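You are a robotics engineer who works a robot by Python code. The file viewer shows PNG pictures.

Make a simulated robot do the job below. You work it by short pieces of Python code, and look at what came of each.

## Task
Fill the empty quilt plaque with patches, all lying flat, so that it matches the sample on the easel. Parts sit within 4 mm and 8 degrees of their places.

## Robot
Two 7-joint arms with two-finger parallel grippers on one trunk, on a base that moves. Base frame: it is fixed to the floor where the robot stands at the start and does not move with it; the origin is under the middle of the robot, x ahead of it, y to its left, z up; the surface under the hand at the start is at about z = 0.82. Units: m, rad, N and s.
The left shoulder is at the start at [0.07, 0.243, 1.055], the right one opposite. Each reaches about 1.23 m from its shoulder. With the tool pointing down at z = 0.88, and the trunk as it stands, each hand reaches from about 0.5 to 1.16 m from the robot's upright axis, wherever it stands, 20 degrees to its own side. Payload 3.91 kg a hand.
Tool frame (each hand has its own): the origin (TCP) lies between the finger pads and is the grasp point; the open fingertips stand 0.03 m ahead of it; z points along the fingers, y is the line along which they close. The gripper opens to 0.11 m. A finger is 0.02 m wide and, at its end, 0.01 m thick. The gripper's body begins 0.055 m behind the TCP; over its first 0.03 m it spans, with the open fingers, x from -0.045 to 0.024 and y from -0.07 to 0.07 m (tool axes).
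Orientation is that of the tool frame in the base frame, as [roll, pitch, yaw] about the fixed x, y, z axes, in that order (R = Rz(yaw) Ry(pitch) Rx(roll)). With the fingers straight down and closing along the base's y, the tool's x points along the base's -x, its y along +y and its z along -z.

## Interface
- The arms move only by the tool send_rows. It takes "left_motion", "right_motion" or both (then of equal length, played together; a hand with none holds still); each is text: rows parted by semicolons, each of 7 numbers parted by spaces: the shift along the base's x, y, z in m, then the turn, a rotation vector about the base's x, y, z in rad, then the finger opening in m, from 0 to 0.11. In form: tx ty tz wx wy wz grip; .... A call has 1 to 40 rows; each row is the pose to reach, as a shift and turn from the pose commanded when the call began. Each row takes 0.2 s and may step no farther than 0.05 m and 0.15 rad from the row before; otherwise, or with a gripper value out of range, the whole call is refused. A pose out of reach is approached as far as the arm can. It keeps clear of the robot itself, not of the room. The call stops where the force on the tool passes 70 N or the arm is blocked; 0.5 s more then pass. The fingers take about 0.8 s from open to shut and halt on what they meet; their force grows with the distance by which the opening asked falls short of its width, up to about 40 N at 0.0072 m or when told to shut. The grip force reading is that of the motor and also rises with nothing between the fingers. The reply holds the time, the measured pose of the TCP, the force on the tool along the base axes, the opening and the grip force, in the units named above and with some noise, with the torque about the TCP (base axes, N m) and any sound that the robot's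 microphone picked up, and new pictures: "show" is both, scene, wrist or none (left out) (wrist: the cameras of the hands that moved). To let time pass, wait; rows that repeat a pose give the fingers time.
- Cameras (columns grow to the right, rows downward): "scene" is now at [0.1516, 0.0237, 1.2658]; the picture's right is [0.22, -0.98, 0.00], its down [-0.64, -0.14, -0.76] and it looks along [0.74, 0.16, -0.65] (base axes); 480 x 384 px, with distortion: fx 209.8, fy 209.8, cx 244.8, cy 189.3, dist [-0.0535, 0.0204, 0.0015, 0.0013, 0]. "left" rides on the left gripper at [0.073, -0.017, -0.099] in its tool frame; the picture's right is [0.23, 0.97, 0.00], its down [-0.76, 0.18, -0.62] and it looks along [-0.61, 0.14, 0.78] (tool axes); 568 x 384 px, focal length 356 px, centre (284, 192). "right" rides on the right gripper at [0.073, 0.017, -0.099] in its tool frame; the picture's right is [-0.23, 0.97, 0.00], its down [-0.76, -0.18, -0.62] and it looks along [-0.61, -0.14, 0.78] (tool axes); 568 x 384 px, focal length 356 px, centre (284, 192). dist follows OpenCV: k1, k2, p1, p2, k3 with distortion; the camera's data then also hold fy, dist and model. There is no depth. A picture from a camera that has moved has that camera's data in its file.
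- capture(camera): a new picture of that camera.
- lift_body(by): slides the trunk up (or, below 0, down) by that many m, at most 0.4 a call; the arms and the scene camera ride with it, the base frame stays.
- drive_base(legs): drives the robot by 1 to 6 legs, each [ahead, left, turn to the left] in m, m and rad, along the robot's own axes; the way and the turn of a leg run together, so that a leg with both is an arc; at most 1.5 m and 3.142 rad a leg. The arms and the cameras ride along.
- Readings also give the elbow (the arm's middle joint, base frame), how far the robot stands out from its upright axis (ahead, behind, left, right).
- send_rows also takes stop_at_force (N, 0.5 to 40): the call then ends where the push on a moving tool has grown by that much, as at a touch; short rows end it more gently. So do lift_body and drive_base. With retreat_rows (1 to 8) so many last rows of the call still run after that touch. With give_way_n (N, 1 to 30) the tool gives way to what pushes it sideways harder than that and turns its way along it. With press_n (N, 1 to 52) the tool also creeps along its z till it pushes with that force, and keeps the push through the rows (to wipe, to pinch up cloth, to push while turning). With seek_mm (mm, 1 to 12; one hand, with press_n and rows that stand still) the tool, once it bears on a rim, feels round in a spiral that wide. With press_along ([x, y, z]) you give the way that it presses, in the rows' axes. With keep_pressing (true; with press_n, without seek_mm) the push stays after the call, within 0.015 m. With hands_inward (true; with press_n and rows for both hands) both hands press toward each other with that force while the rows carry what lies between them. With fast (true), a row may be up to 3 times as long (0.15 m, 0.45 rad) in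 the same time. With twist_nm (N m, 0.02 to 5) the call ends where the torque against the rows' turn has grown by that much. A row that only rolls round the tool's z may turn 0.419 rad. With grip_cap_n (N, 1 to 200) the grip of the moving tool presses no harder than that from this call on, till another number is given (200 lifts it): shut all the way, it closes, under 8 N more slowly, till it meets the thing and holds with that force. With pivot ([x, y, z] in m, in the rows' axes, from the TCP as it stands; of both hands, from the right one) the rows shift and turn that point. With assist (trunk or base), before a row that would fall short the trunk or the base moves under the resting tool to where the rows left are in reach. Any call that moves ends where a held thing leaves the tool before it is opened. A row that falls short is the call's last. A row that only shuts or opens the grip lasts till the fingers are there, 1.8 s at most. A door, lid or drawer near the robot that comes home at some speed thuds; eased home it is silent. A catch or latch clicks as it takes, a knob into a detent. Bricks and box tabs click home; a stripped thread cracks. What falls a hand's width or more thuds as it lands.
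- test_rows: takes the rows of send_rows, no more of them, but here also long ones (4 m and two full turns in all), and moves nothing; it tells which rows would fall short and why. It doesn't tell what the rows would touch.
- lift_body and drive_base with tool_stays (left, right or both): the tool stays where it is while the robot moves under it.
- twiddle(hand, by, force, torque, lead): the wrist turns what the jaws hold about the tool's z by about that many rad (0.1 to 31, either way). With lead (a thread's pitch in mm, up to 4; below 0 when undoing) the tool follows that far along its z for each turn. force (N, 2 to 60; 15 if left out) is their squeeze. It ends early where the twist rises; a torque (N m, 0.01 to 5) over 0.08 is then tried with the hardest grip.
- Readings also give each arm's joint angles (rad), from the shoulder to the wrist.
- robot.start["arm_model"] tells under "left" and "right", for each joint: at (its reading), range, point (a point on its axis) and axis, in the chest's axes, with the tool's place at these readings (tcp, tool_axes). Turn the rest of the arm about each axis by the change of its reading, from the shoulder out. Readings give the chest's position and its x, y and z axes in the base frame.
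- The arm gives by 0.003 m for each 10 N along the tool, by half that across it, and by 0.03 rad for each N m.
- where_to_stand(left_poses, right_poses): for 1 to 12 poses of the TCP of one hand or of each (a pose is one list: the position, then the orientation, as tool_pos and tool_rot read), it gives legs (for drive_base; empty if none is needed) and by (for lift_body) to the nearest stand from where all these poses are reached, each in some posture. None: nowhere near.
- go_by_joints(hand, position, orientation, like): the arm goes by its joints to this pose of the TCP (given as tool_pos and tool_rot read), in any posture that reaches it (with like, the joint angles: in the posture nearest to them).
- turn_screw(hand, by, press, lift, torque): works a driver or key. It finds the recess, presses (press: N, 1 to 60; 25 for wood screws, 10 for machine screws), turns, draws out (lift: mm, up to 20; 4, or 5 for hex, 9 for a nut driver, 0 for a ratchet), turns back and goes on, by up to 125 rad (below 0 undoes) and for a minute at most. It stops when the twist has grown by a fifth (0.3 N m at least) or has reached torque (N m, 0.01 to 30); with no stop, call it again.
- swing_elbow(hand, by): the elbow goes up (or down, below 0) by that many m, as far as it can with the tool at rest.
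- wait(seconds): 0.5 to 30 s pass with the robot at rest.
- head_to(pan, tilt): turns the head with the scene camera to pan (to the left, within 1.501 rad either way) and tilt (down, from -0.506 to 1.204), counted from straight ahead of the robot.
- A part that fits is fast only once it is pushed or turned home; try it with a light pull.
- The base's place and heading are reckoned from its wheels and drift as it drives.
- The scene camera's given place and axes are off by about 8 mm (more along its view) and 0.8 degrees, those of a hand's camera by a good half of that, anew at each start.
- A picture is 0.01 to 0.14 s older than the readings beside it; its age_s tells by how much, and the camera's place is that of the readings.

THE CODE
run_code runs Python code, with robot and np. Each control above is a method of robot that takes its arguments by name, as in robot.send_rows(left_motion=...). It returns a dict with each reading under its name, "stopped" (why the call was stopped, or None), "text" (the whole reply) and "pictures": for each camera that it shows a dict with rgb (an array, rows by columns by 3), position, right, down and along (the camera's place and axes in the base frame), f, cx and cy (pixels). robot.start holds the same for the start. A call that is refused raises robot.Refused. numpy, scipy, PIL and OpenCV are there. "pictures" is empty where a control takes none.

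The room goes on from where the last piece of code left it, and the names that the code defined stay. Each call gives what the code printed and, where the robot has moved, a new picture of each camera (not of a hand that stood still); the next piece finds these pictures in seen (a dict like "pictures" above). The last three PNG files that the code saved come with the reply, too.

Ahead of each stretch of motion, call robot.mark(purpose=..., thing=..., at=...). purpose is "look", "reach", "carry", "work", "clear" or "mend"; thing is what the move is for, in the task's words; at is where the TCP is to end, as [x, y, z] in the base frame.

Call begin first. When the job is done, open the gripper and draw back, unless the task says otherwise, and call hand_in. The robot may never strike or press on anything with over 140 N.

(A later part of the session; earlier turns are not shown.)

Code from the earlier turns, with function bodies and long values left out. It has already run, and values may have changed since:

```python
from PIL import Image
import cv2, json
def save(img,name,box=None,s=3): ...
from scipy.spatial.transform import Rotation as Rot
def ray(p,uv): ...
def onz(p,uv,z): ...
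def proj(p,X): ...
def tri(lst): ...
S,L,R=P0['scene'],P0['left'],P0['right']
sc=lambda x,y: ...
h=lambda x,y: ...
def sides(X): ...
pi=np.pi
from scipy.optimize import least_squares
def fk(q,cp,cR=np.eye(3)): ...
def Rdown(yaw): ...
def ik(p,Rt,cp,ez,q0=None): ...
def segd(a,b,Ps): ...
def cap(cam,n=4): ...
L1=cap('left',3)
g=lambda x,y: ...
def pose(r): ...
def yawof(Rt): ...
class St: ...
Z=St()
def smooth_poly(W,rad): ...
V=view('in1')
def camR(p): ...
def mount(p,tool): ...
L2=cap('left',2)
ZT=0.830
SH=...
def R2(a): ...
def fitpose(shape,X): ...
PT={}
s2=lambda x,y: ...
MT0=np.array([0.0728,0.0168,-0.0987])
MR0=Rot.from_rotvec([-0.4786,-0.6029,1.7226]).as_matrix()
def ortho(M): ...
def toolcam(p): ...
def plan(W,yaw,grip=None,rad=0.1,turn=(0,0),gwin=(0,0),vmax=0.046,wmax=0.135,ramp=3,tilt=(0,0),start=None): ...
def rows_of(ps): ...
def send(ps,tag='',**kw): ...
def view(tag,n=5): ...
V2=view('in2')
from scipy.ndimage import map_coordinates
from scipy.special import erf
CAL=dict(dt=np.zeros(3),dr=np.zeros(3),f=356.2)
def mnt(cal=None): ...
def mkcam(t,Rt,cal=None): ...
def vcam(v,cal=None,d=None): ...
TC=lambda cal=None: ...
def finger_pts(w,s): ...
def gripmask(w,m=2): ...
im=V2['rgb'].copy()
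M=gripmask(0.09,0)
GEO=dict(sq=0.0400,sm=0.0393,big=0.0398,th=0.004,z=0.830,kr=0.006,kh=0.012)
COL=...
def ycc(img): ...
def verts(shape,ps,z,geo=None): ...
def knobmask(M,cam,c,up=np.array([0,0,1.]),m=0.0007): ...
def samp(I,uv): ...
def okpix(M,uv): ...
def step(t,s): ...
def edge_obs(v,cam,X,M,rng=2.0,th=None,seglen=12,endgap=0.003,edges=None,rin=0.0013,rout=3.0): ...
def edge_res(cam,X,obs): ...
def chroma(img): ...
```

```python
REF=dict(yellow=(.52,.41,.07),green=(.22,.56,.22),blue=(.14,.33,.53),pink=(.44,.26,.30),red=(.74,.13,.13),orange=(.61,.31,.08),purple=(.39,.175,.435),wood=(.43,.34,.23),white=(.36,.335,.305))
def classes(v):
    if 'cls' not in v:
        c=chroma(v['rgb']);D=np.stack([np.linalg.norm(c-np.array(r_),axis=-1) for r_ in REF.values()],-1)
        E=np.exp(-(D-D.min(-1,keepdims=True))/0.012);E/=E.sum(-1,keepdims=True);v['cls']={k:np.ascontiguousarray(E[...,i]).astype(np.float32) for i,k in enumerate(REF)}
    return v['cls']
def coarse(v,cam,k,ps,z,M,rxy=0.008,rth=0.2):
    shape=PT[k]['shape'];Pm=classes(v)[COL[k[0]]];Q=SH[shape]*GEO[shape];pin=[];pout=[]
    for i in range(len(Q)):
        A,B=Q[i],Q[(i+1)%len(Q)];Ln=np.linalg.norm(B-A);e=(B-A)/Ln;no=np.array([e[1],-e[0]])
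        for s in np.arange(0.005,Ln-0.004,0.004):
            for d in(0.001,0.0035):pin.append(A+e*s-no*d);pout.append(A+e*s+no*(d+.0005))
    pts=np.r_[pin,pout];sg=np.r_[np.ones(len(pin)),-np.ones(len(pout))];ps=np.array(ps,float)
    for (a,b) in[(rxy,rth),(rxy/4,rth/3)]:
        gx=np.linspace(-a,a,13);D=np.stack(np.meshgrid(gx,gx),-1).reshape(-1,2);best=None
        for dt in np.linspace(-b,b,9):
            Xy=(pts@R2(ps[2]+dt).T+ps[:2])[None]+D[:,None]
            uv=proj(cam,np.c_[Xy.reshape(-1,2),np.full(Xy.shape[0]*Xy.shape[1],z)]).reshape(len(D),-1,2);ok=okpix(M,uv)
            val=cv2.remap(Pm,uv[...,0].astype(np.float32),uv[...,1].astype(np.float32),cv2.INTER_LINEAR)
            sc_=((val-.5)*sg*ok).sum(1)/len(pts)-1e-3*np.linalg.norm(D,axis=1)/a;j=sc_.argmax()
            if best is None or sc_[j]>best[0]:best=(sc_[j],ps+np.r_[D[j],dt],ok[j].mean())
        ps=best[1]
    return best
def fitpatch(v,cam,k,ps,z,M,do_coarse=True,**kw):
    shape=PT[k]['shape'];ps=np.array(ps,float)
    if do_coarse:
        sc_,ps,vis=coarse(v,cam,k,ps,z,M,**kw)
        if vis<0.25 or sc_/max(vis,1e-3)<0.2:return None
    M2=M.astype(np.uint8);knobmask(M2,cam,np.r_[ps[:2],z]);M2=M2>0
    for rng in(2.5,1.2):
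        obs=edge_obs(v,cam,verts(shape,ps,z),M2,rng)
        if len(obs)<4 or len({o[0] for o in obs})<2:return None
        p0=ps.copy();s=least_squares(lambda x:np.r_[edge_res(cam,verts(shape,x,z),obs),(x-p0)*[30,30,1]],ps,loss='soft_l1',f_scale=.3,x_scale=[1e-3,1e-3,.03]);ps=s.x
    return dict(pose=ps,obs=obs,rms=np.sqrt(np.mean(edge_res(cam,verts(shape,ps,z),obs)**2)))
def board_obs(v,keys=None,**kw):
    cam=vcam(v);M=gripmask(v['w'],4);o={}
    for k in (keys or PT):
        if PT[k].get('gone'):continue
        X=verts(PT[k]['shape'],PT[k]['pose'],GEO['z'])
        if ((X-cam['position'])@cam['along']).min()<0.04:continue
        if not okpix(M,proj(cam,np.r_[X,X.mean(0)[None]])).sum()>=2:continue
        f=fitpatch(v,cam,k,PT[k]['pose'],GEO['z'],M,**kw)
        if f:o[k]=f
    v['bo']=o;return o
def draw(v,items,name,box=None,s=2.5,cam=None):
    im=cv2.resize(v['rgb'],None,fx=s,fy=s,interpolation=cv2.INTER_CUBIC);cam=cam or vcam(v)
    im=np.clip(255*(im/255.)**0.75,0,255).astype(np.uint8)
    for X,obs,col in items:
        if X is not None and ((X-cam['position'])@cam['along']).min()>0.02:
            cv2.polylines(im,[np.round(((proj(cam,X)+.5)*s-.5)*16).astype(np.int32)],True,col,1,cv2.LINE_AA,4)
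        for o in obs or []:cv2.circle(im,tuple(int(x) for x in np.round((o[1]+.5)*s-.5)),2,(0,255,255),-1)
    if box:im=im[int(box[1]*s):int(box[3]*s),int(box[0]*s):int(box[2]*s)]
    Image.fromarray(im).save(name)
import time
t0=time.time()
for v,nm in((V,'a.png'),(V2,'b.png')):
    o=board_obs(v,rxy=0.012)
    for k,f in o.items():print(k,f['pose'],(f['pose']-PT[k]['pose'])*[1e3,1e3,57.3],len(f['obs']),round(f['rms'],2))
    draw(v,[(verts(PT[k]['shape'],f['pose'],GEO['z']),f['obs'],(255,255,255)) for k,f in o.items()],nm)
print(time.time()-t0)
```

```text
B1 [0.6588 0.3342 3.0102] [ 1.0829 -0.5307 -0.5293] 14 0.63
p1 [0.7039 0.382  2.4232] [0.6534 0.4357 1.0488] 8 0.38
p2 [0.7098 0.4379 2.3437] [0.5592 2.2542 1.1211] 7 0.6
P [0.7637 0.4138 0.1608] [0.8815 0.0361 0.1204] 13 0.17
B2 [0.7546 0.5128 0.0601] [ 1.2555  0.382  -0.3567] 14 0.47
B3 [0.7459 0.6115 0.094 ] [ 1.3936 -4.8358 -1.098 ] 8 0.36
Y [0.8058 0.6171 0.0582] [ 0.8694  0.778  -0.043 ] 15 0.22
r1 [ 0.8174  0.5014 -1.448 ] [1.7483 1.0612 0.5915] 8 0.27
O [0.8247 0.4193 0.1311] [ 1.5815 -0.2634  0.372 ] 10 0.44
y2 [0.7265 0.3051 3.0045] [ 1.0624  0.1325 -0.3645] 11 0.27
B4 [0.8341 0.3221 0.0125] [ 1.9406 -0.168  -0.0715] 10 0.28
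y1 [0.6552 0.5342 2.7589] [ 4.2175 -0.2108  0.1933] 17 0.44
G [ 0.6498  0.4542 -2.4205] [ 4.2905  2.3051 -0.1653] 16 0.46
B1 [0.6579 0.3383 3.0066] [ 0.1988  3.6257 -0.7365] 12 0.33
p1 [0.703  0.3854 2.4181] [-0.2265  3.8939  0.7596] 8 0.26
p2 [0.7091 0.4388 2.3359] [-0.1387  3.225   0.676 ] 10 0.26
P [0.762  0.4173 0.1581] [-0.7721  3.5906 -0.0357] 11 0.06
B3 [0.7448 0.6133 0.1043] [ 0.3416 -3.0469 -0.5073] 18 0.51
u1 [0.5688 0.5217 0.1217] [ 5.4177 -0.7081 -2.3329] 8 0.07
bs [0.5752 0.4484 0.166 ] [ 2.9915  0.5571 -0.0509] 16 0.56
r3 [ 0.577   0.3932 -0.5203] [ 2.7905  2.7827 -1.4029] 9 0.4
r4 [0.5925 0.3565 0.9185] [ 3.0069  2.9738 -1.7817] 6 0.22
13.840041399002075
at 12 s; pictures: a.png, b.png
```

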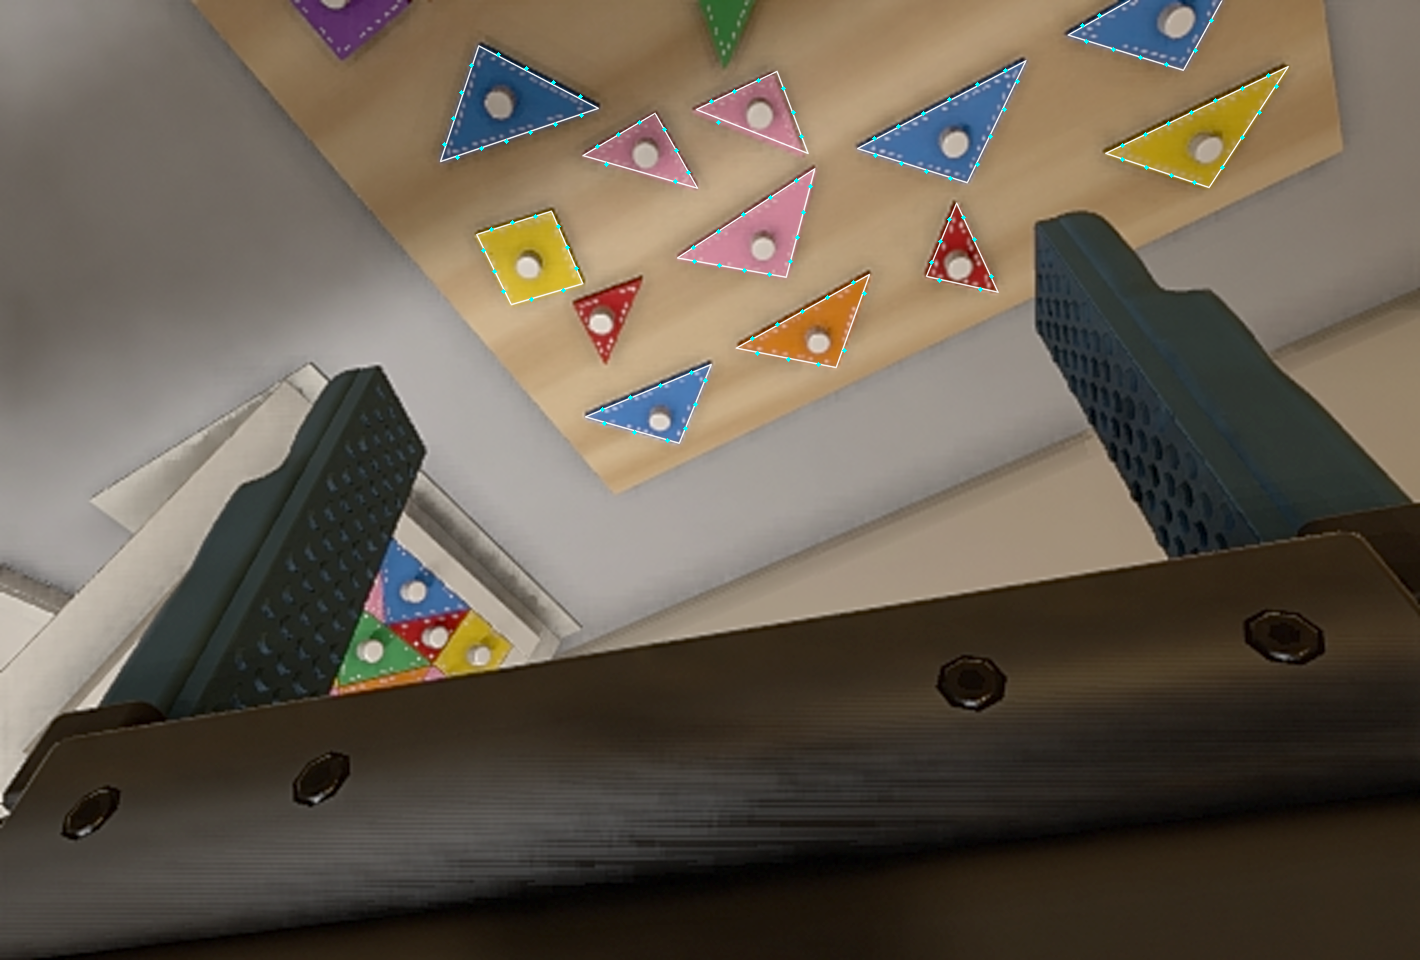

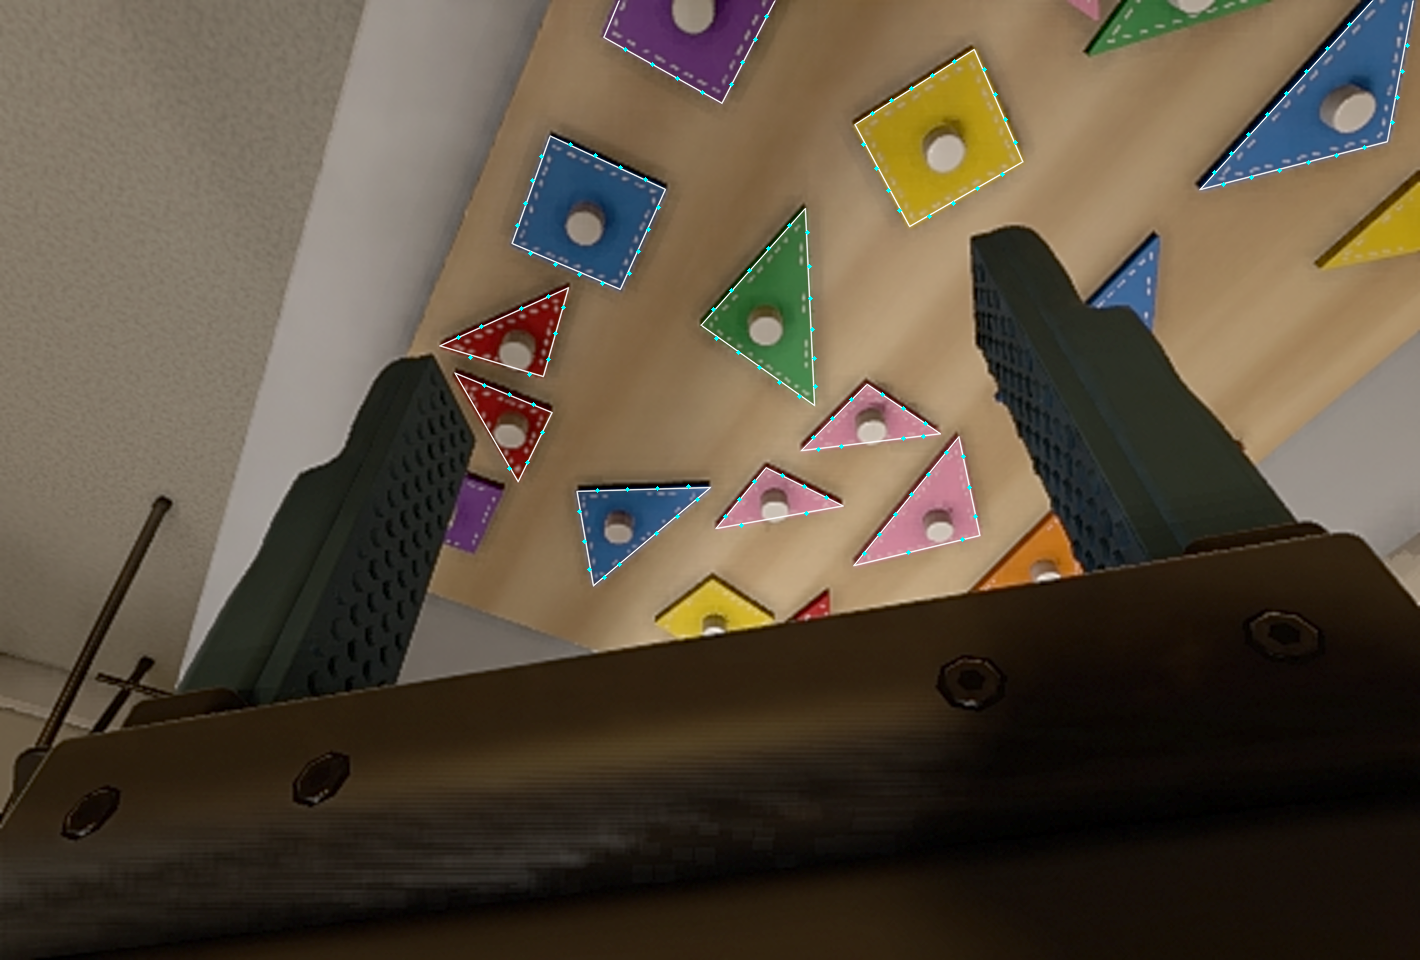

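```python
for v in (V,V2):
    for k,f in v['bo'].items():PT[k]['pose']=f['pose'].copy()
ps=plan([(0.568,0.520,0.905)],np.radians(-66),grip=0.04)
r=send(ps,'in3')
V3=view('in3');o=board_obs(V3)
for k,f in o.items():print(k,f['pose'],(f['pose']-PT[k]['pose'])*[1e3,1e3,57.3],len(f['obs']),round(f['rms'],2))
draw(V3,[(verts(PT[k]['shape'],f['pose'],GEO['z']),f['obs'],(255,255,255)) for k,f in o.items()],'a.png')
```

```text
in3 n=6 t=13.7 stop=None pos=[0.5669 0.5196 0.9045] err_mm=[-1.1 -0.4 -0.5] F=[-0.1, -0.1, -0.4] w=0.0401 gf=0.2 q7=-0.127 elbow=[0.664, 0.0401, 1.195] []
  cam-tool [0.5667 0.521  0.9049] vs cmd mm [-1.27  1.01 -0.07] rot [-0.0105  0.0033 -0.0014]
y1 [0.6534 0.535  2.7598] [-1.7532  0.8545  0.0491] 26 0.21
u1 [0.5675 0.5231 0.1171] [-1.2978  1.4165 -0.2662] 23 0.44
bs [0.5746 0.4507 0.1729] [-0.5771  2.2723  0.3964] 14 0.2
at 14 s; pictures: scene, right, a.png
```

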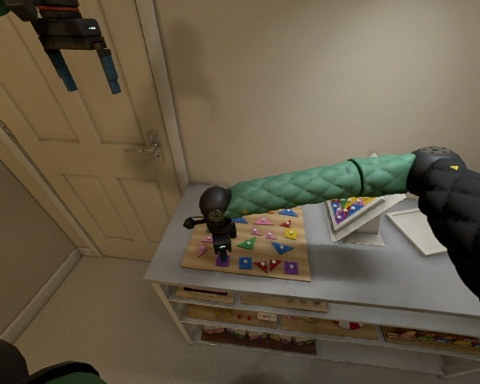

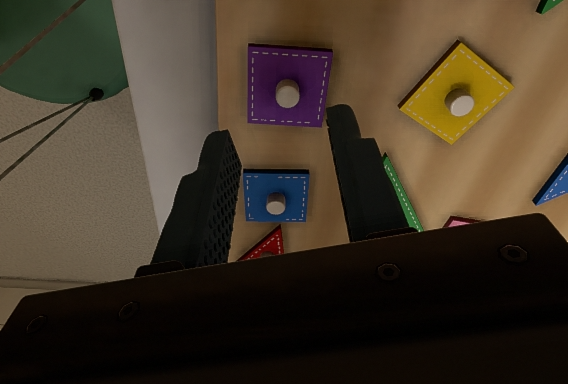

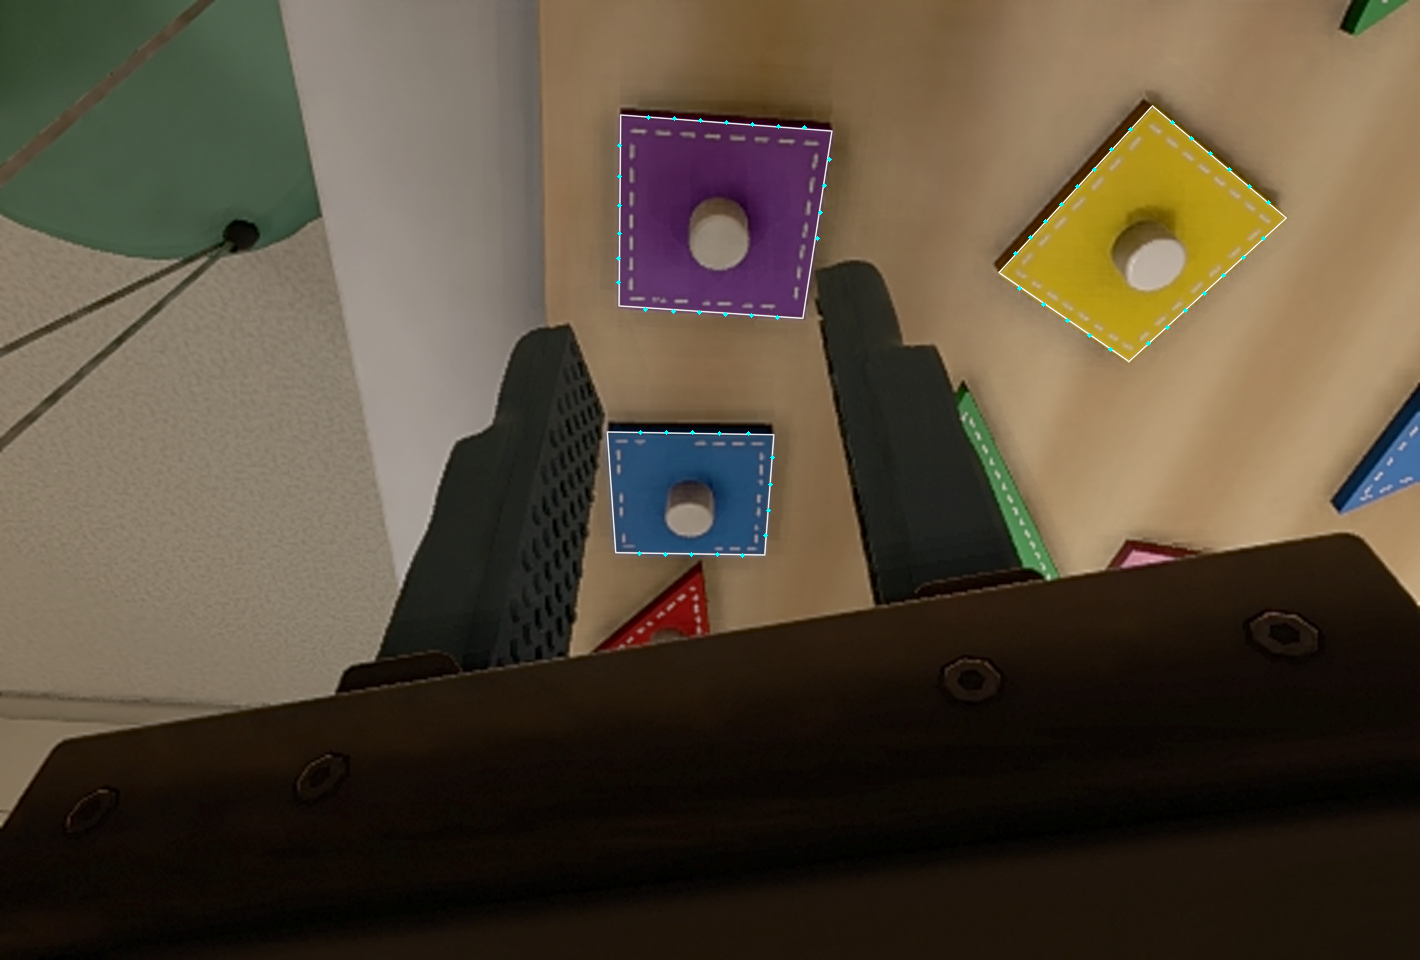

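```python
FING=[(0.1101,[(380,366),(427,451),(1037,222),(1037,330)]),(0.0903,[(432,354),(475,440),(972,238),(975,342)]),(0.0401,[(569,324),(604,415),(816,273),None])]
def bundle(views,fixf=True,verbose=True):
    keys=sorted({k for v in views for k in v['bo']});nv=len(views)
    x0=np.r_[CAL['dt'],CAL['dr'],CAL['f'],GEO['z'],GEO['sq'],GEO['sm'],GEO['big'],0.0095,0,np.concatenate([v.get('d',np.zeros(6)) for v in views]),np.concatenate([PT[k]['pose'] for k in keys])]
    def un(x):
        cal=dict(dt=x[:3],dr=x[3:6],f=x[6]);geo=dict(GEO,z=x[7],sq=x[8],sm=x[9],big=x[10])
        return cal,geo,x[13:13+6*nv].reshape(-1,6),dict(zip(keys,x[13+6*nv:].reshape(-1,3)))
    def res(x):
        cal,geo,D,PP=un(x);o=[]
        for v,d in zip(views,D):
            cam=vcam(v,cal,d)
            for k,f in v['bo'].items():o.append(edge_res(cam,verts(PT[k]['shape'],PP[k],geo['z'],geo),f['obs'])/0.25)
        for w,ob in FING:
            X=np.array([[x[11],-w/2-x[12],.03],[-x[11],-w/2-x[12],.03],[x[11],w/2+x[12],.03],[-x[11],w/2+x[12],.03]]);U=proj(TC(cal),X)
            o+= [(U[i]-h(*a))/1.0 for i,a in enumerate(ob) if a]
        o+=[x[:3]/0.004,x[3:6]/0.008,[(x[6]-356.2)/(0.01 if fixf else 4),(x[11]-.0097)/.0005,x[12]/.0005],(D/[4e-4,4e-4,4e-4,.0015,.0015,.0015]).ravel()]
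        return np.concatenate(o)
    xs=np.r_[[1e-3]*3,[3e-3]*3,1,[1e-3]*6,[1e-3,1e-3,1e-3,3e-3,3e-3,3e-3]*nv,[1e-3,1e-3,.03]*len(keys)]
    s=least_squares(res,x0,loss='soft_l1',f_scale=1.5,x_scale=xs,max_nfev=25)
    sd=np.sqrt(np.diag(np.linalg.pinv(s.jac.T@s.jac)));cal,geo,D,PP=un(s.x)
    if verbose:print('dt',cal['dt']*1e3,sd[:3]*1e3,'dr',cal['dr'],sd[3:6],'f',cal['f'],sd[6],'\nz,sq,sm,big,hw,off',s.x[7:13]*1e3,sd[7:13]*1e3,'rms',np.sqrt(np.mean(s.fun**2)),'\n',D*1e3)
    return cal,geo,D,PP
def adopt(views,B):
    cal,geo,D,PP=B;CAL.update(cal);GEO.update(geo)
    for v,d in zip(views,D):v['d']=d
    for k in PP:PT[k]['pose']=PP[k].copy()
vs=[V,V2,V3]
bundle(vs,False)
B=bundle(vs);adopt(vs,B)
def knobfit(v,cam,c,r0,h0):
    I=v['ycc'][...,0].copy();a=np.linspace(0,2*pi,36,endpoint=False);dirs=np.c_[np.cos(a),np.sin(a),0*a];x=np.r_[r0,h0]
    for it in range(3):
        rr=x[0]+np.linspace(-1,1,41)*(0.002 if it==0 else .001);X=c+[0,0,x[1]]+dirs[:,None]*rr[None,:,None];uv=proj(cam,X.reshape(-1,3)).reshape(36,41,2)
        pr=samp(I,uv);k=np.gradient(pr,axis=1).argmin(1);pt=uv[np.arange(36),k]
        f=lambda x:np.linalg.norm(onz(cam,pt,c[2]+x[1])[:,:2]-c[:2],axis=1)-x[0]
        x=least_squares(f,x,loss='soft_l1',f_scale=1e-4,x_scale=1e-3).x
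    return x*1e3,np.std(f(x))*1e3
for k in V3['bo']:print(k,knobfit(V3,vcam(V3),np.r_[PT[k]['pose'][:2],GEO['z']],.0058,.011))
cam=vcam(V3)
for k in V3['bo']:
    X=verts('sq',PT[k]['pose'],GEO['z']);i=np.argmax([(cam['position']-(X[i]+X[(i+1)%4])/2)@np.cross(X[(i+1)%4]-X[i],[0,0,1]) for i in range(4)])
    s=np.linspace(.2,.8,30);dz=np.arange(-.003,.009,.0005);Q=(X[i]+s[:,None]*(X[(i+1)%4]-X[i]))[:,None]-dz[None,:,None]*[0,0,1]
    print(k,samp(V3['ycc'][...,0].copy(),proj(cam,Q.reshape(-1,3)).reshape(30,-1,2)).mean(0).round())
print(dz*1e3)
```

```text
dt [ 3.631   1.3929 -4.0896] [0.7247 0.4292 1.0556] dr [-0.0087  0.0038  0.0042] [0.0018 0.0026 0.0023] f 355.8419614781996 1.0446992451281738 
z,sq,sm,big,hw,off [830.0756  41.6219  41.464   41.6425   9.5958   0.63  ] [1.234  0.1338 0.2176 0.1396 0.1586 0.3335] rms 0.6614187658948116 
 [[ 0.0192 -0.0689  0.0624  0.292  -1.7049 -0.45  ]
 [-0.1849  0.062  -0.2362 -0.4586  1.0561  0.154 ]
 [ 0.1632  0.0068  0.1635  0.8289 -0.2324  0.3742]]
dt [ 3.7385  1.4037 -4.2427] [0.6547 0.4289 0.958 ] dr [-0.0087  0.0039  0.0042] [0.0018 0.0026 0.0023] f 356.19996712299934 0.009999607551698231 
z,sq,sm,big,hw,off [830.1355  41.6078  41.4394  41.6227   9.5989   0.6398] [1.2207 0.1265 0.2048 0.1261 0.1584 0.3323] rms 0.6625127786286995 
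 [[-0.0086 -0.0556  0.0718  0.3918 -1.5196 -0.4722]
 [-0.184   0.0829 -0.2263 -0.5107  1.061   0.1558]
 [ 0.194  -0.0268  0.1445  0.7281 -0.2528  0.4054]]
y1 (array([5.7071, 8.9559]), np.float64(0.14529231763866465))
u1 (array([5.9294, 8.808 ]), np.float64(0.20592798570280604))
bs (array([5.8036, 8.9243]), np.float64(0.1732050133125655))
y1 [121. 122. 125. 131. 131. 107.  64.  31.  20.  22.  25.  24.  20.  17.  25.  51.  77.  86.  83.  81.  81.  82.  85.  87.]
u1 [35. 36. 36. 33. 28. 21. 15. 10.  7.  7.  6.  5.  6.  9. 15. 25. 35. 41. 43. 42. 41. 40. 40. 40.]
bs [50. 44. 46. 50. 46. 31. 14.  5.  3.  3.  4.  2.  1.  1. 10. 33. 57. 67. 62. 58. 59. 60. 61. 63.]
[-3.  -2.5 -2.  -1.5 -1.  -0.5  0.   0.5  1.   1.5  2.   2.5  3.   3.5  4.   4.5  5.   5.5  6.   6.5  7.   7.5  8.   8.5]
at 14 s; pictures: none, as the robot has not moved
```

```python
GEO.update(th=0.005,kh=0.0095)
for it in range(2):
    for v in vs:board_obs(v,rxy=0.002,rth=0.04)
    B=bundle(vs,verbose=it==1);adopt(vs,B)
for k in V3['bo']:print(k,PT[k]['pose'],knobfit(V3,vcam(V3),np.r_[PT[k]['pose'][:2],GEO['z']],.0058,.0095))
for v in vs:
    cam=vcam(v)
    for k,f in v['bo'].items():
        e=edge_res(cam,verts(PT[k]['shape'],PT[k]['pose'],GEO['z']),f['obs']);w=np.array([o[4] for o in f['obs']]);i=np.array([o[0] for o in f['obs']])
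        print(v['tag'],k,[(round(w[i==j].mean(),1),round(e[i==j].mean(),2)) for j in sorted(set(i))].__repr__().replace('np.float64',''))
R0c=cap if False else R
cam=vcam(R)
for z in (0.832,0.836,0.84):
    X=onz(cam,[h(*a) for a in [(470,83),(237,289),(477,491),(698,348)]],z);print(X.ravel(),sides(X))
save(R['rgb'],'a.png',(60,0,310,220),5)
```

```text
dt [ 4.1131  1.4127 -4.2481] [0.6543 0.4309 0.954 ] dr [-0.0107  0.0044  0.0044] [0.0017 0.0027 0.0023] f 356.199942493068 0.009999652400179523 
z,sq,sm,big,hw,off [830.7518  41.4486  41.1674  41.3394   9.6193   0.6907] [1.2132 0.1229 0.1922 0.1232 0.1586 0.3313] rms 0.706684587111974 
 [[-0.0894 -0.0149  0.1239  0.2984 -0.7443  0.2468]
 [-0.1711  0.0379 -0.2864 -0.0122  1.346   0.3543]
 [ 0.2789 -0.0229  0.1408 -0.2516 -0.7018 -0.4597]]
y1 [0.6578 0.5357 2.7609] (array([5.7041, 8.8018]), np.float64(0.12642912450482355))
u1 [0.5694 0.5237 0.1194] (array([5.9103, 8.4268]), np.float64(0.2532551935352009))
bs [0.5765 0.4486 0.1691] (array([5.8167, 8.6078]), np.float64(0.17354541272306573))
in1 B1 [((0.0), (0.12)), ((0.0), (0.15)), ((1.4), (0.08))]
in1 p1 [((1.1), (0.05)), ((0.0), (0.18)), ((0.8), (-0.07))]
in1 p2 [((1.2), (0.09)), ((0.0), (0.21)), ((0.1), (1.11))]
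in1 P [((0.0), (-0.25)), ((1.4), (-0.08)), ((0.0), (-0.33))]
in1 B2 [((0.0), (0.06)), ((1.6), (0.07)), ((0.0), (0.07))]
in1 B3 [((0.0), (0.02)), ((1.7), (0.1)), ((0.0), (0.06))]
in1 Y [((0.0), (-0.1)), ((2.0), (-0.1)), ((0.0), (-0.11))]
in1 r1 [((0.0), (-0.06)), ((0.0), (-0.05)), ((1.4), (-0.04))]
in1 O [((0.0), (0.33)), ((1.7), (0.12)), ((0.0), (0.21))]
in1 y2 [((0.0), (-0.09)), ((0.0), (-0.17)), ((1.1), (-0.09)), ((1.4), (-0.1))]
in1 B4 [((0.0), (-0.06)), ((1.7), (-0.05)), ((0.0), (-0.07))]
in2 y1 [((0.0), (-0.06)), ((0.0), (-0.03)), ((0.0), (-0.03)), ((2.2), (-0.07))]
in2 G [((0.0), (0.08)), ((0.0), (0.08)), ((1.8), (0.07))]
in2 B1 [((0.0), (-0.05)), ((0.0), (-0.1)), ((3.0), (-0.02))]
in2 p1 [((2.0), (-0.05)), ((0.0), (-0.17)), ((2.5), (0.07))]
in2 p2 [((2.4), (0.01)), ((0.0), (-0.04)), ((1.9), (-0.31))]
in2 P [((0.0), (-0.02)), ((2.5), (-0.11)), ((0.0), (0.28))]
in2 B3 [((0.0), (-0.01)), ((3.6), (-0.02)), ((0.0), (-0.04))]
in2 u1 [((0.1), (0.08)), ((0.0), (-0.03)), ((0.0), (-0.01))]
in2 bs [((2.2), (0.03)), ((0.0), (-0.01)), ((0.0), (0.08)), ((0.0), (-0.03))]
in2 r3 [((0.0), (-0.05)), ((2.0), (-0.06)), ((0.0), (-0.11))]
in2 r4 [((2.9), (-0.01)), ((0.0), (-0.04)), ((0.0), (-0.01))]
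in3 y1 [((0.0), (0.05)), ((0.0), (-0.01)), ((0.0), (0.02)), ((4.8), (0.02))]
in3 u1 [((3.3), (-0.02)), ((0.0), (0.04)), ((0.0), (-0.0)), ((0.0), (0.07))]
in3 bs [((4.8), (0.02)), ((0.0), (-0.02)), ((0.0), (0.02))]
[ 0.748  -0.1677  0.832   0.8149 -0.3247  0.832   0.971  -0.2567  0.832   0.904  -0.1005  0.832 ] [0.1706 0.1703 0.1699 0.1698]
[ 0.7472 -0.1664  0.836   0.8134 -0.322   0.836   0.9681 -0.2546  0.836   0.9017 -0.0999  0.836 ] [0.169  0.1687 0.1683 0.1682]
[ 0.7464 -0.1652  0.84    0.812  -0.3192  0.84    0.9652 -0.2525  0.84    0.8994 -0.0993  0.84  ] [0.1674 0.1671 0.1667 0.1666]
at 14 s; pictures: a.png
```

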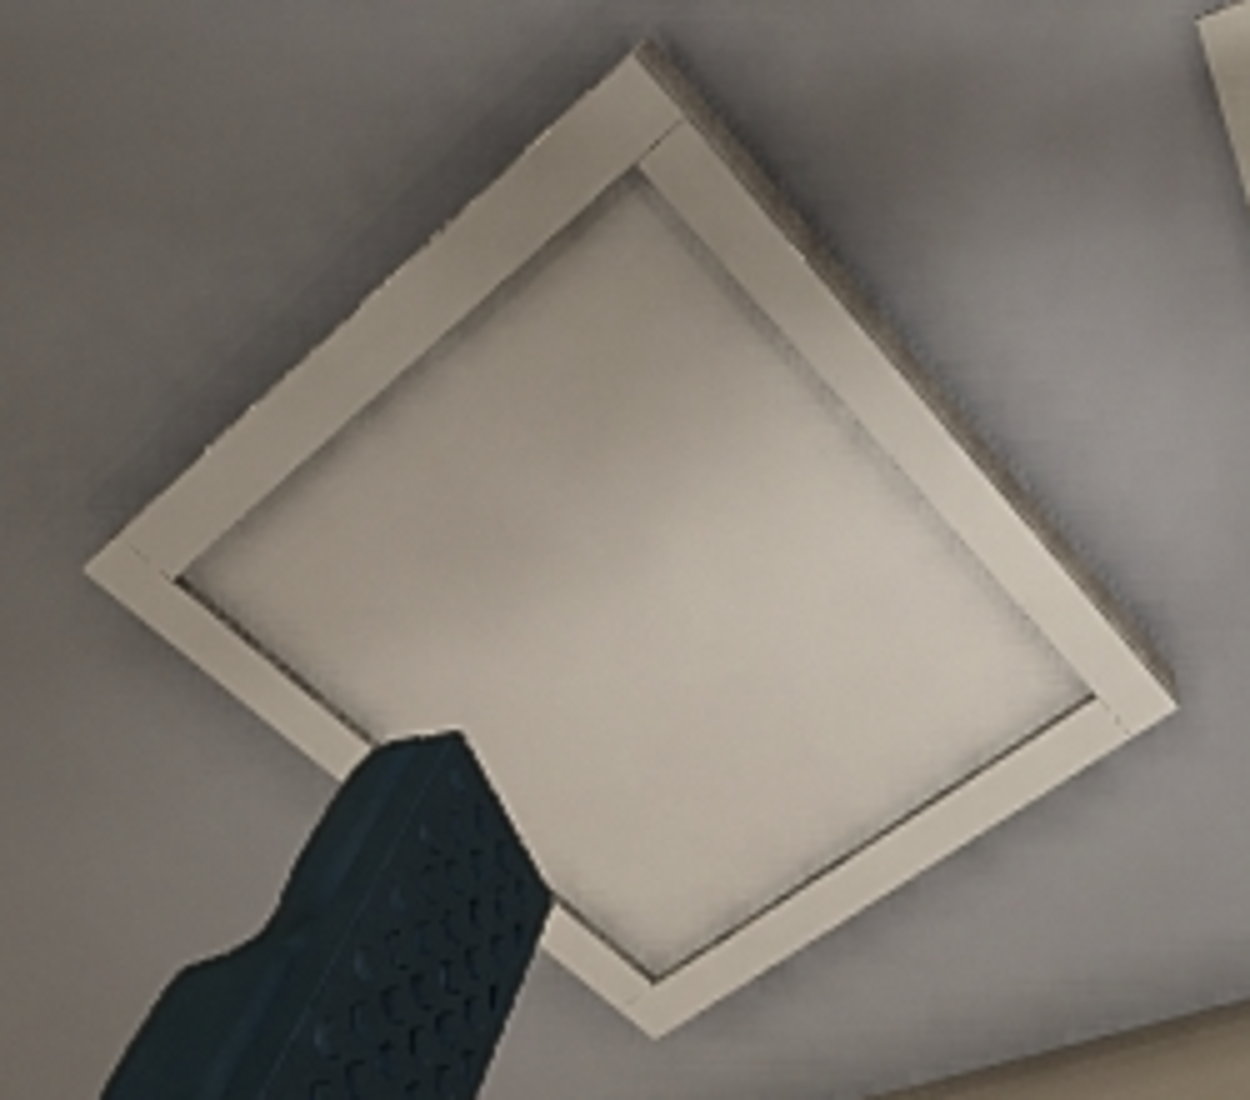

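```python
def truepose(v):
    t,Rt=toolcam(v);d=v.get('d',np.zeros(6));return t+d[:3],Rot.from_rotvec(d[3:]).as_matrix()@Rt
def seq(steps,start=None):
    """steps: list of (shift from present cmd, rotvec from present cmd, grip)"""
    p0,R0,g0,y0=(Z.cp,Z.cR,Z.grip,Z.yaw) if start is None else start
    return [(p0+np.array(d,float),Rot.from_rotvec(w).as_matrix()@R0,g_,y0+w[2]) for d,w,g_ in steps]
t,Rt=truepose(V3)
tgt=np.r_[PT['u1']['pose'][:2],GEO['z']+0.0315];d=tgt-t;w=Rot.from_matrix(Rdown(yawof(Rt))@Rt.T).as_rotvec();print(d,w)
ps=seq([(np.r_[d[:2]*a,d[2]*b],w*a,g_) for a,b,g_ in[(.6,.25,.032),(1,.55,.026),(1,.8,.024),(1,.94,.024),(1,1,.024)]])
robot.mark(purpose="reach",thing="purple square patch",at=tgt.tolist())
r=send(ps,'down',stop_at_force=4)
V4=view('down');o=board_obs(V4,rxy=0.003,rth=0.05)
for k,f in o.items():print(k,f['pose'],(f['pose']-PT[k]['pose'])*[1e3,1e3,57.3],len(f['obs']),round(f['rms'],2))
print(truepose(V4)[0]-tgt,Rot.from_matrix(truepose(V4)[1]@Rdown(Z.yaw).T).as_rotvec())
draw(V4,[(verts(PT[k]['shape'],f['pose'],GEO['z']),f['obs'],(255,255,255)) for k,f in o.items()],'a.png',(170,20,470,250),4.5)
```

```text
[ 0.0024  0.0028 -0.0428] [ 0.0108 -0.0026  0.    ]
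down n=5 t=16.3 stop=stopped in row 5 (right hand): the force on the tool changed by as much as was asked; the commanded pose now lies on the row's line, as far along as the tool got pos=[0.571  0.5236 0.8624] err_mm=[0.6 0.8 0.2] F=[-0.4, -1.7, 2.3] w=0.0241 gf=0.1 q7=-0.136 elbow=[0.6601, 0.0381, 1.1722] []
  cam-tool [0.5712 0.5241 0.8636] vs cmd mm [0.82 1.3  1.46] rot [-0.0054  0.0004 -0.0022]
y1 [0.6601 0.5361 2.7589] [ 2.2199  0.3993 -0.1172] 29 0.43
[0.0018 0.0003 0.0014] [ 0.0053 -0.0023 -0.0022]
at 16 s; pictures: scene, right, a.png
```

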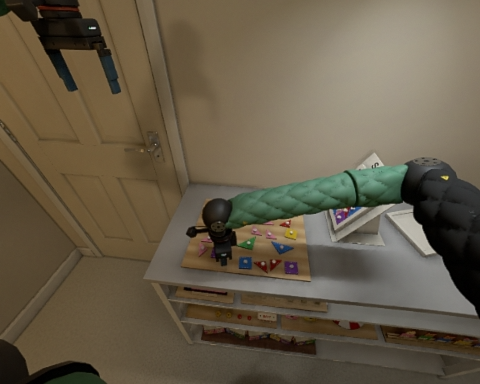

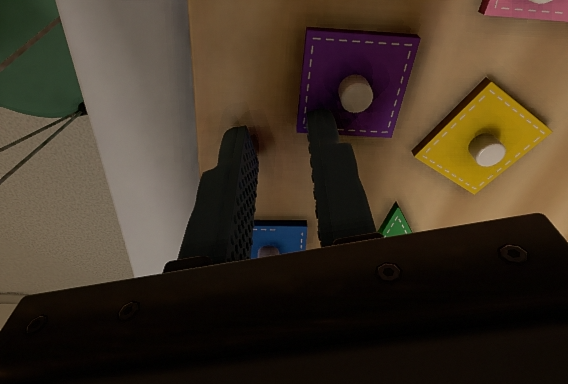

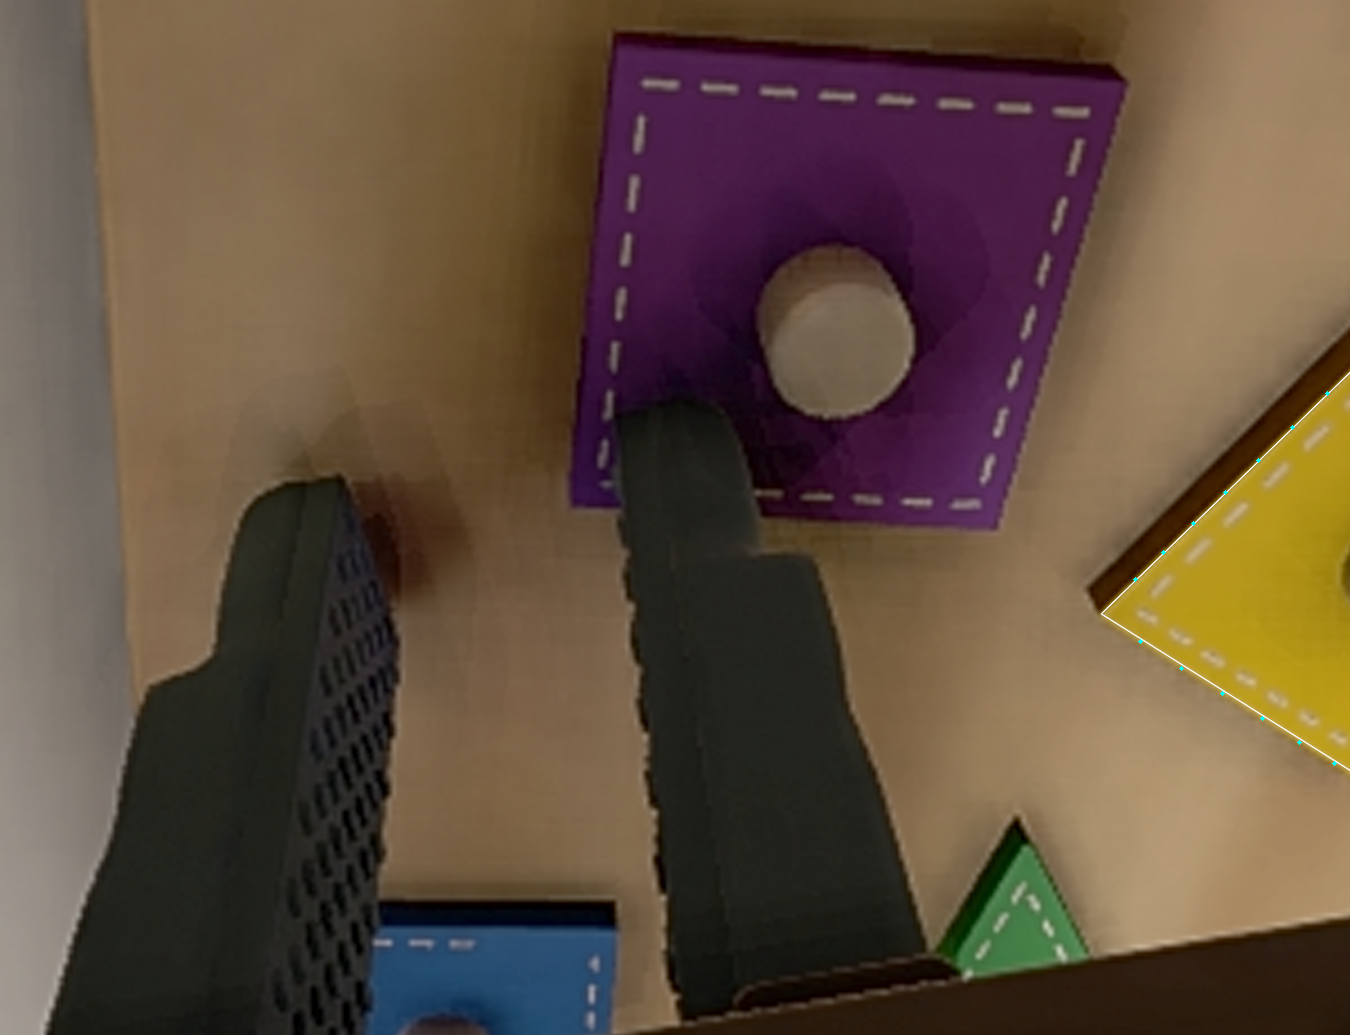

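```python
print(r['text'])
cam=vcam(V4);zz=lambda x,y:(170+x/4.5-.5,20+y/4.5-.5)
X=onz(cam,[zz(615,50),zz(1127,82),zz(997,530),zz(571,506)],GEO['z']);f=fitpose('sq',X);print(f,PT['u1']['pose'])
PT['u1old']=dict(shape='sq',pose=PT['u1']['pose'].copy(),gone=True)
for v in vs:
    if 'u1' in v['bo']:v['bo']['u1old']=v['bo'].pop('u1')
PT['u1']['pose']=np.array(f[:3]);PT['u1']['pose'][2]=(f[2]+pi/4)%(pi/2)-pi/4
o=board_obs(V4,rxy=0.003,rth=0.05)
for k,f in o.items():print(k,f['pose'],len(f['obs']),round(f['rms'],2))
vs=[V,V2,V3,V4];B=bundle(vs);adopt(vs,B);print(PT['u1'],PT['y1'],truepose(V4)[0])
S4=cap('scene',5);save(S4['rgb'],'a.png',(170,180,330,290),8)
```

```text
time_s: 16.3
left_tool_pos: [0.6382, 0.824, 1.3571]
left_tool_rot: [-3.139, -0.002, 3.14]
left_force: [0.3, 0.9, 0.4]
left_torque: [0.03, 0.01, -0.01]
left_width: 0.1098
left_gripper_force: 0.1
left_joint angles: [1.955, 1.311, -1.388, 2.021, 1.92, -2.014, 0.798]
left_elbow: [0.2909, 1.1143, 1.3276]
right_tool_pos: [0.571, 0.5236, 0.8624]
right_tool_rot: [3.136, -0.006, 1.986]
right_force: [-0.4, -1.7, 2.3]
right_torque: [-0.01, 0.0, -0.02]
right_width: 0.0241
right_gripper_force: 0.1
right_joint angles: [1.428, 0.206, -1.841, 2.011, -1.843, 1.358, -0.136]
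right_elbow: [0.6601, 0.0381, 1.1722]
right joints allow a turn about the tool's z of: [3.491, -2.793]
trunk travel left (down, up): [-0.702, 0.238]
robot x, y, heading: [0.0608, 0.3583, -0.006]
stands out: [0.692, 0.27, 0.848, 0.396]
chest position: [0.0707, 0.3638, 1.2569]
chest axes: [[1.0, -0.0012, -0.0082], [0.0012, 1.0, -0.0043], [0.0082, 0.0043, 1.0]]
head pan, tilt: [0.22, 0.703]
stopped in row 5 (right hand): the force on the tool changed by as much as was asked; the commanded pose now lies on the row's line, as far along as the tool got
(np.float64(0.5957241361330176), np.float64(0.5501007729462595), np.float64(1.6944014703376593), np.float64(0.04167705210433237), np.float64(0.00014501419028670193)) [0.5694 0.5237 0.1194]
y1 [0.6601 0.5361 2.7589] 29 0.43
u1 [0.5958 0.5503 0.1216] 25 0.43
dt [ 3.7225  1.3297 -3.5331] [0.6102 0.402  0.9493] dr [-0.0109  0.0044  0.0052] [0.0015 0.0024 0.0023] f 356.1999110943352 0.009999737412971102 
z,sq,sm,big,hw,off [831.1841  41.3285  41.0517  41.2345   9.5704   0.4684] [1.1704 0.1182 0.1897 0.1188 0.1574 0.3286] rms 0.6836162646097829 
 [[-0.0858  0.0696  0.0619  0.5479 -0.7442  0.1869]
 [ 0.0564  0.2047 -0.1112  0.0826  0.692   0.3677]
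 [ 0.8036  0.1894  0.6768 -0.1234 -0.9508 -0.4128]
 [-0.6873 -0.6585 -0.5398 -0.1647  0.756  -0.1839]]
{'shape': 'sq', 'pose': array([0.5947, 0.5497, 0.1202])} {'shape': 'sq', 'pose': array([0.6582, 0.5357, 2.7596])} [0.5705 0.5234 0.8631]
at 16 s; pictures: a.png
```

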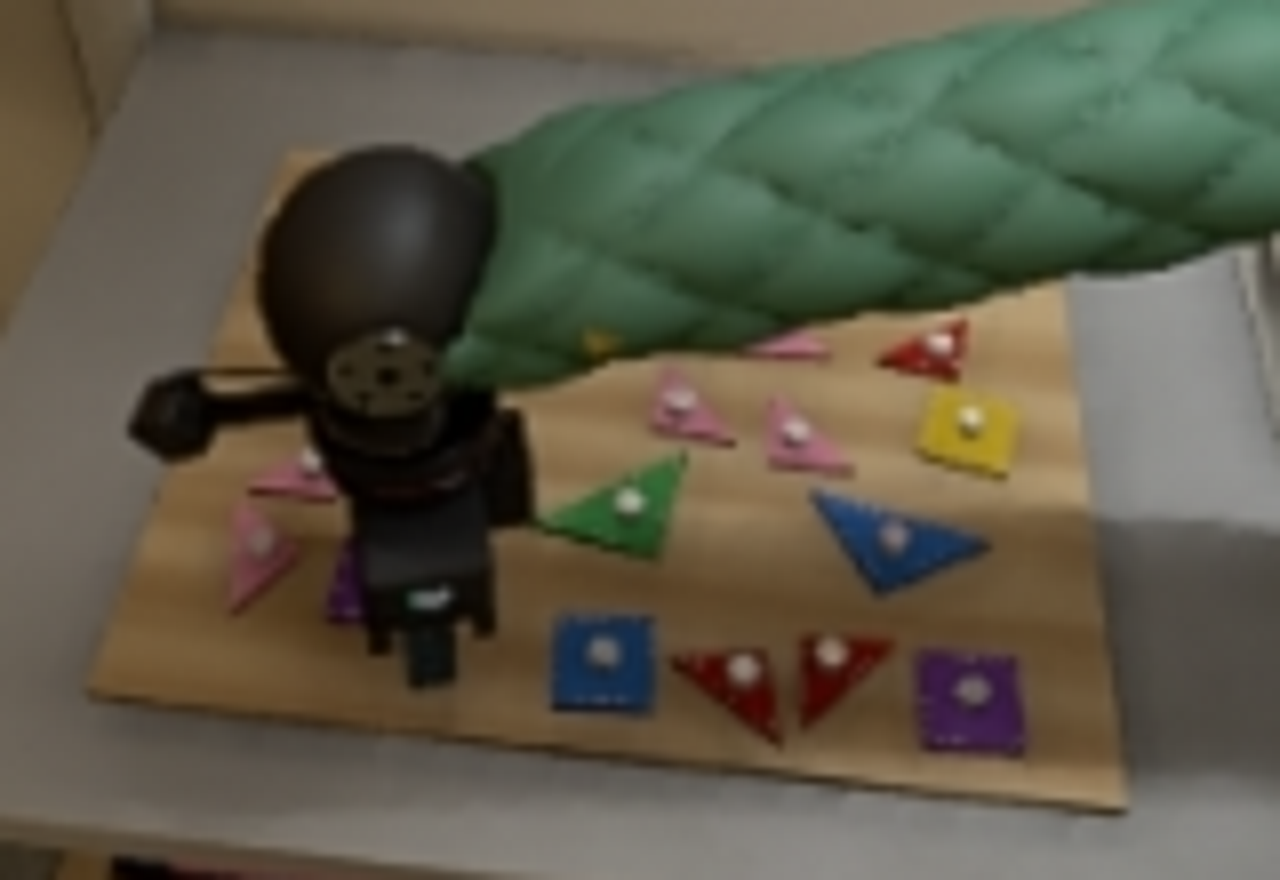

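```python
LS=[L1,L2,cap('left',1)];print([p['position'] for p in LS])
t,Rt=truepose(V4);Z.cp=Z.cp+[0,0,0.0009]
GDZ=0.0335
tgt=np.r_[PT['u1']['pose'][:2],GEO['z']+GDZ];d=tgt-t;w=0.6*Rot.from_matrix(Rdown(yawof(Rt))@Rt.T).as_rotvec();print(d,w)
ps=seq([(np.r_[d[:2]*a,b],w*a,0.028) for a,b in[(0,.010),(.05,.018),(.35,.021),(.75,.021),(1,.018)]])
robot.mark(purpose="mend",thing="purple square patch",at=tgt.tolist())
r=send(ps,'over')
V5=view('over');o=board_obs(V5,rxy=0.005,rth=0.05)
for k,f in o.items():print(k,f['pose'],(f['pose']-PT[k]['pose'])*[1e3,1e3,57.3],len(f['obs']),round(f['rms'],2))
LS.append(cap('left',1));print(LS[-1]['position'])
draw(V5,[(verts(PT[k]['shape'],f['pose'],GEO['z']),f['obs'],(255,255,255)) for k,f in o.items()],'a.png')
```

```text
[array([0.5667, 0.8086, 1.4558]), array([0.5667, 0.8086, 1.4555]), array([0.5667, 0.8085, 1.4555])]
[0.0242 0.0263 0.0016] [-0.0031  0.0009  0.    ]
over n=5 t=17.7 stop=None pos=[0.5934 0.5502 0.8795] err_mm=[-1.2  1.2 -1.6] F=[0.2, -0.5, 0.3] w=0.0279 gf=0.1 q7=-0.176 elbow=[0.6657, 0.061, 1.1791] []
  cam-tool [0.5938 0.5505 0.88  ] vs cmd mm [-0.74  1.44 -1.04] rot [-0.0025  0.0002 -0.0012]
y1 [0.6588 0.5346 2.7589] [ 0.6113 -1.0568 -0.037 ] 13 0.03
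p3 [ 0.6421  0.5976 -2.2344] [ 6.2531 -1.1023 -0.2962] 11 0.2
gs [0.6849 0.6045 2.4773] [ 5.0508 -4.4733  0.1055] 14 0.05
u1 [0.5955 0.5489 0.1221] [ 0.7709 -0.7219  0.1124] 16 0.17
[0.5667 0.8083 1.4556]
at 18 s; pictures: scene, right, a.png
```

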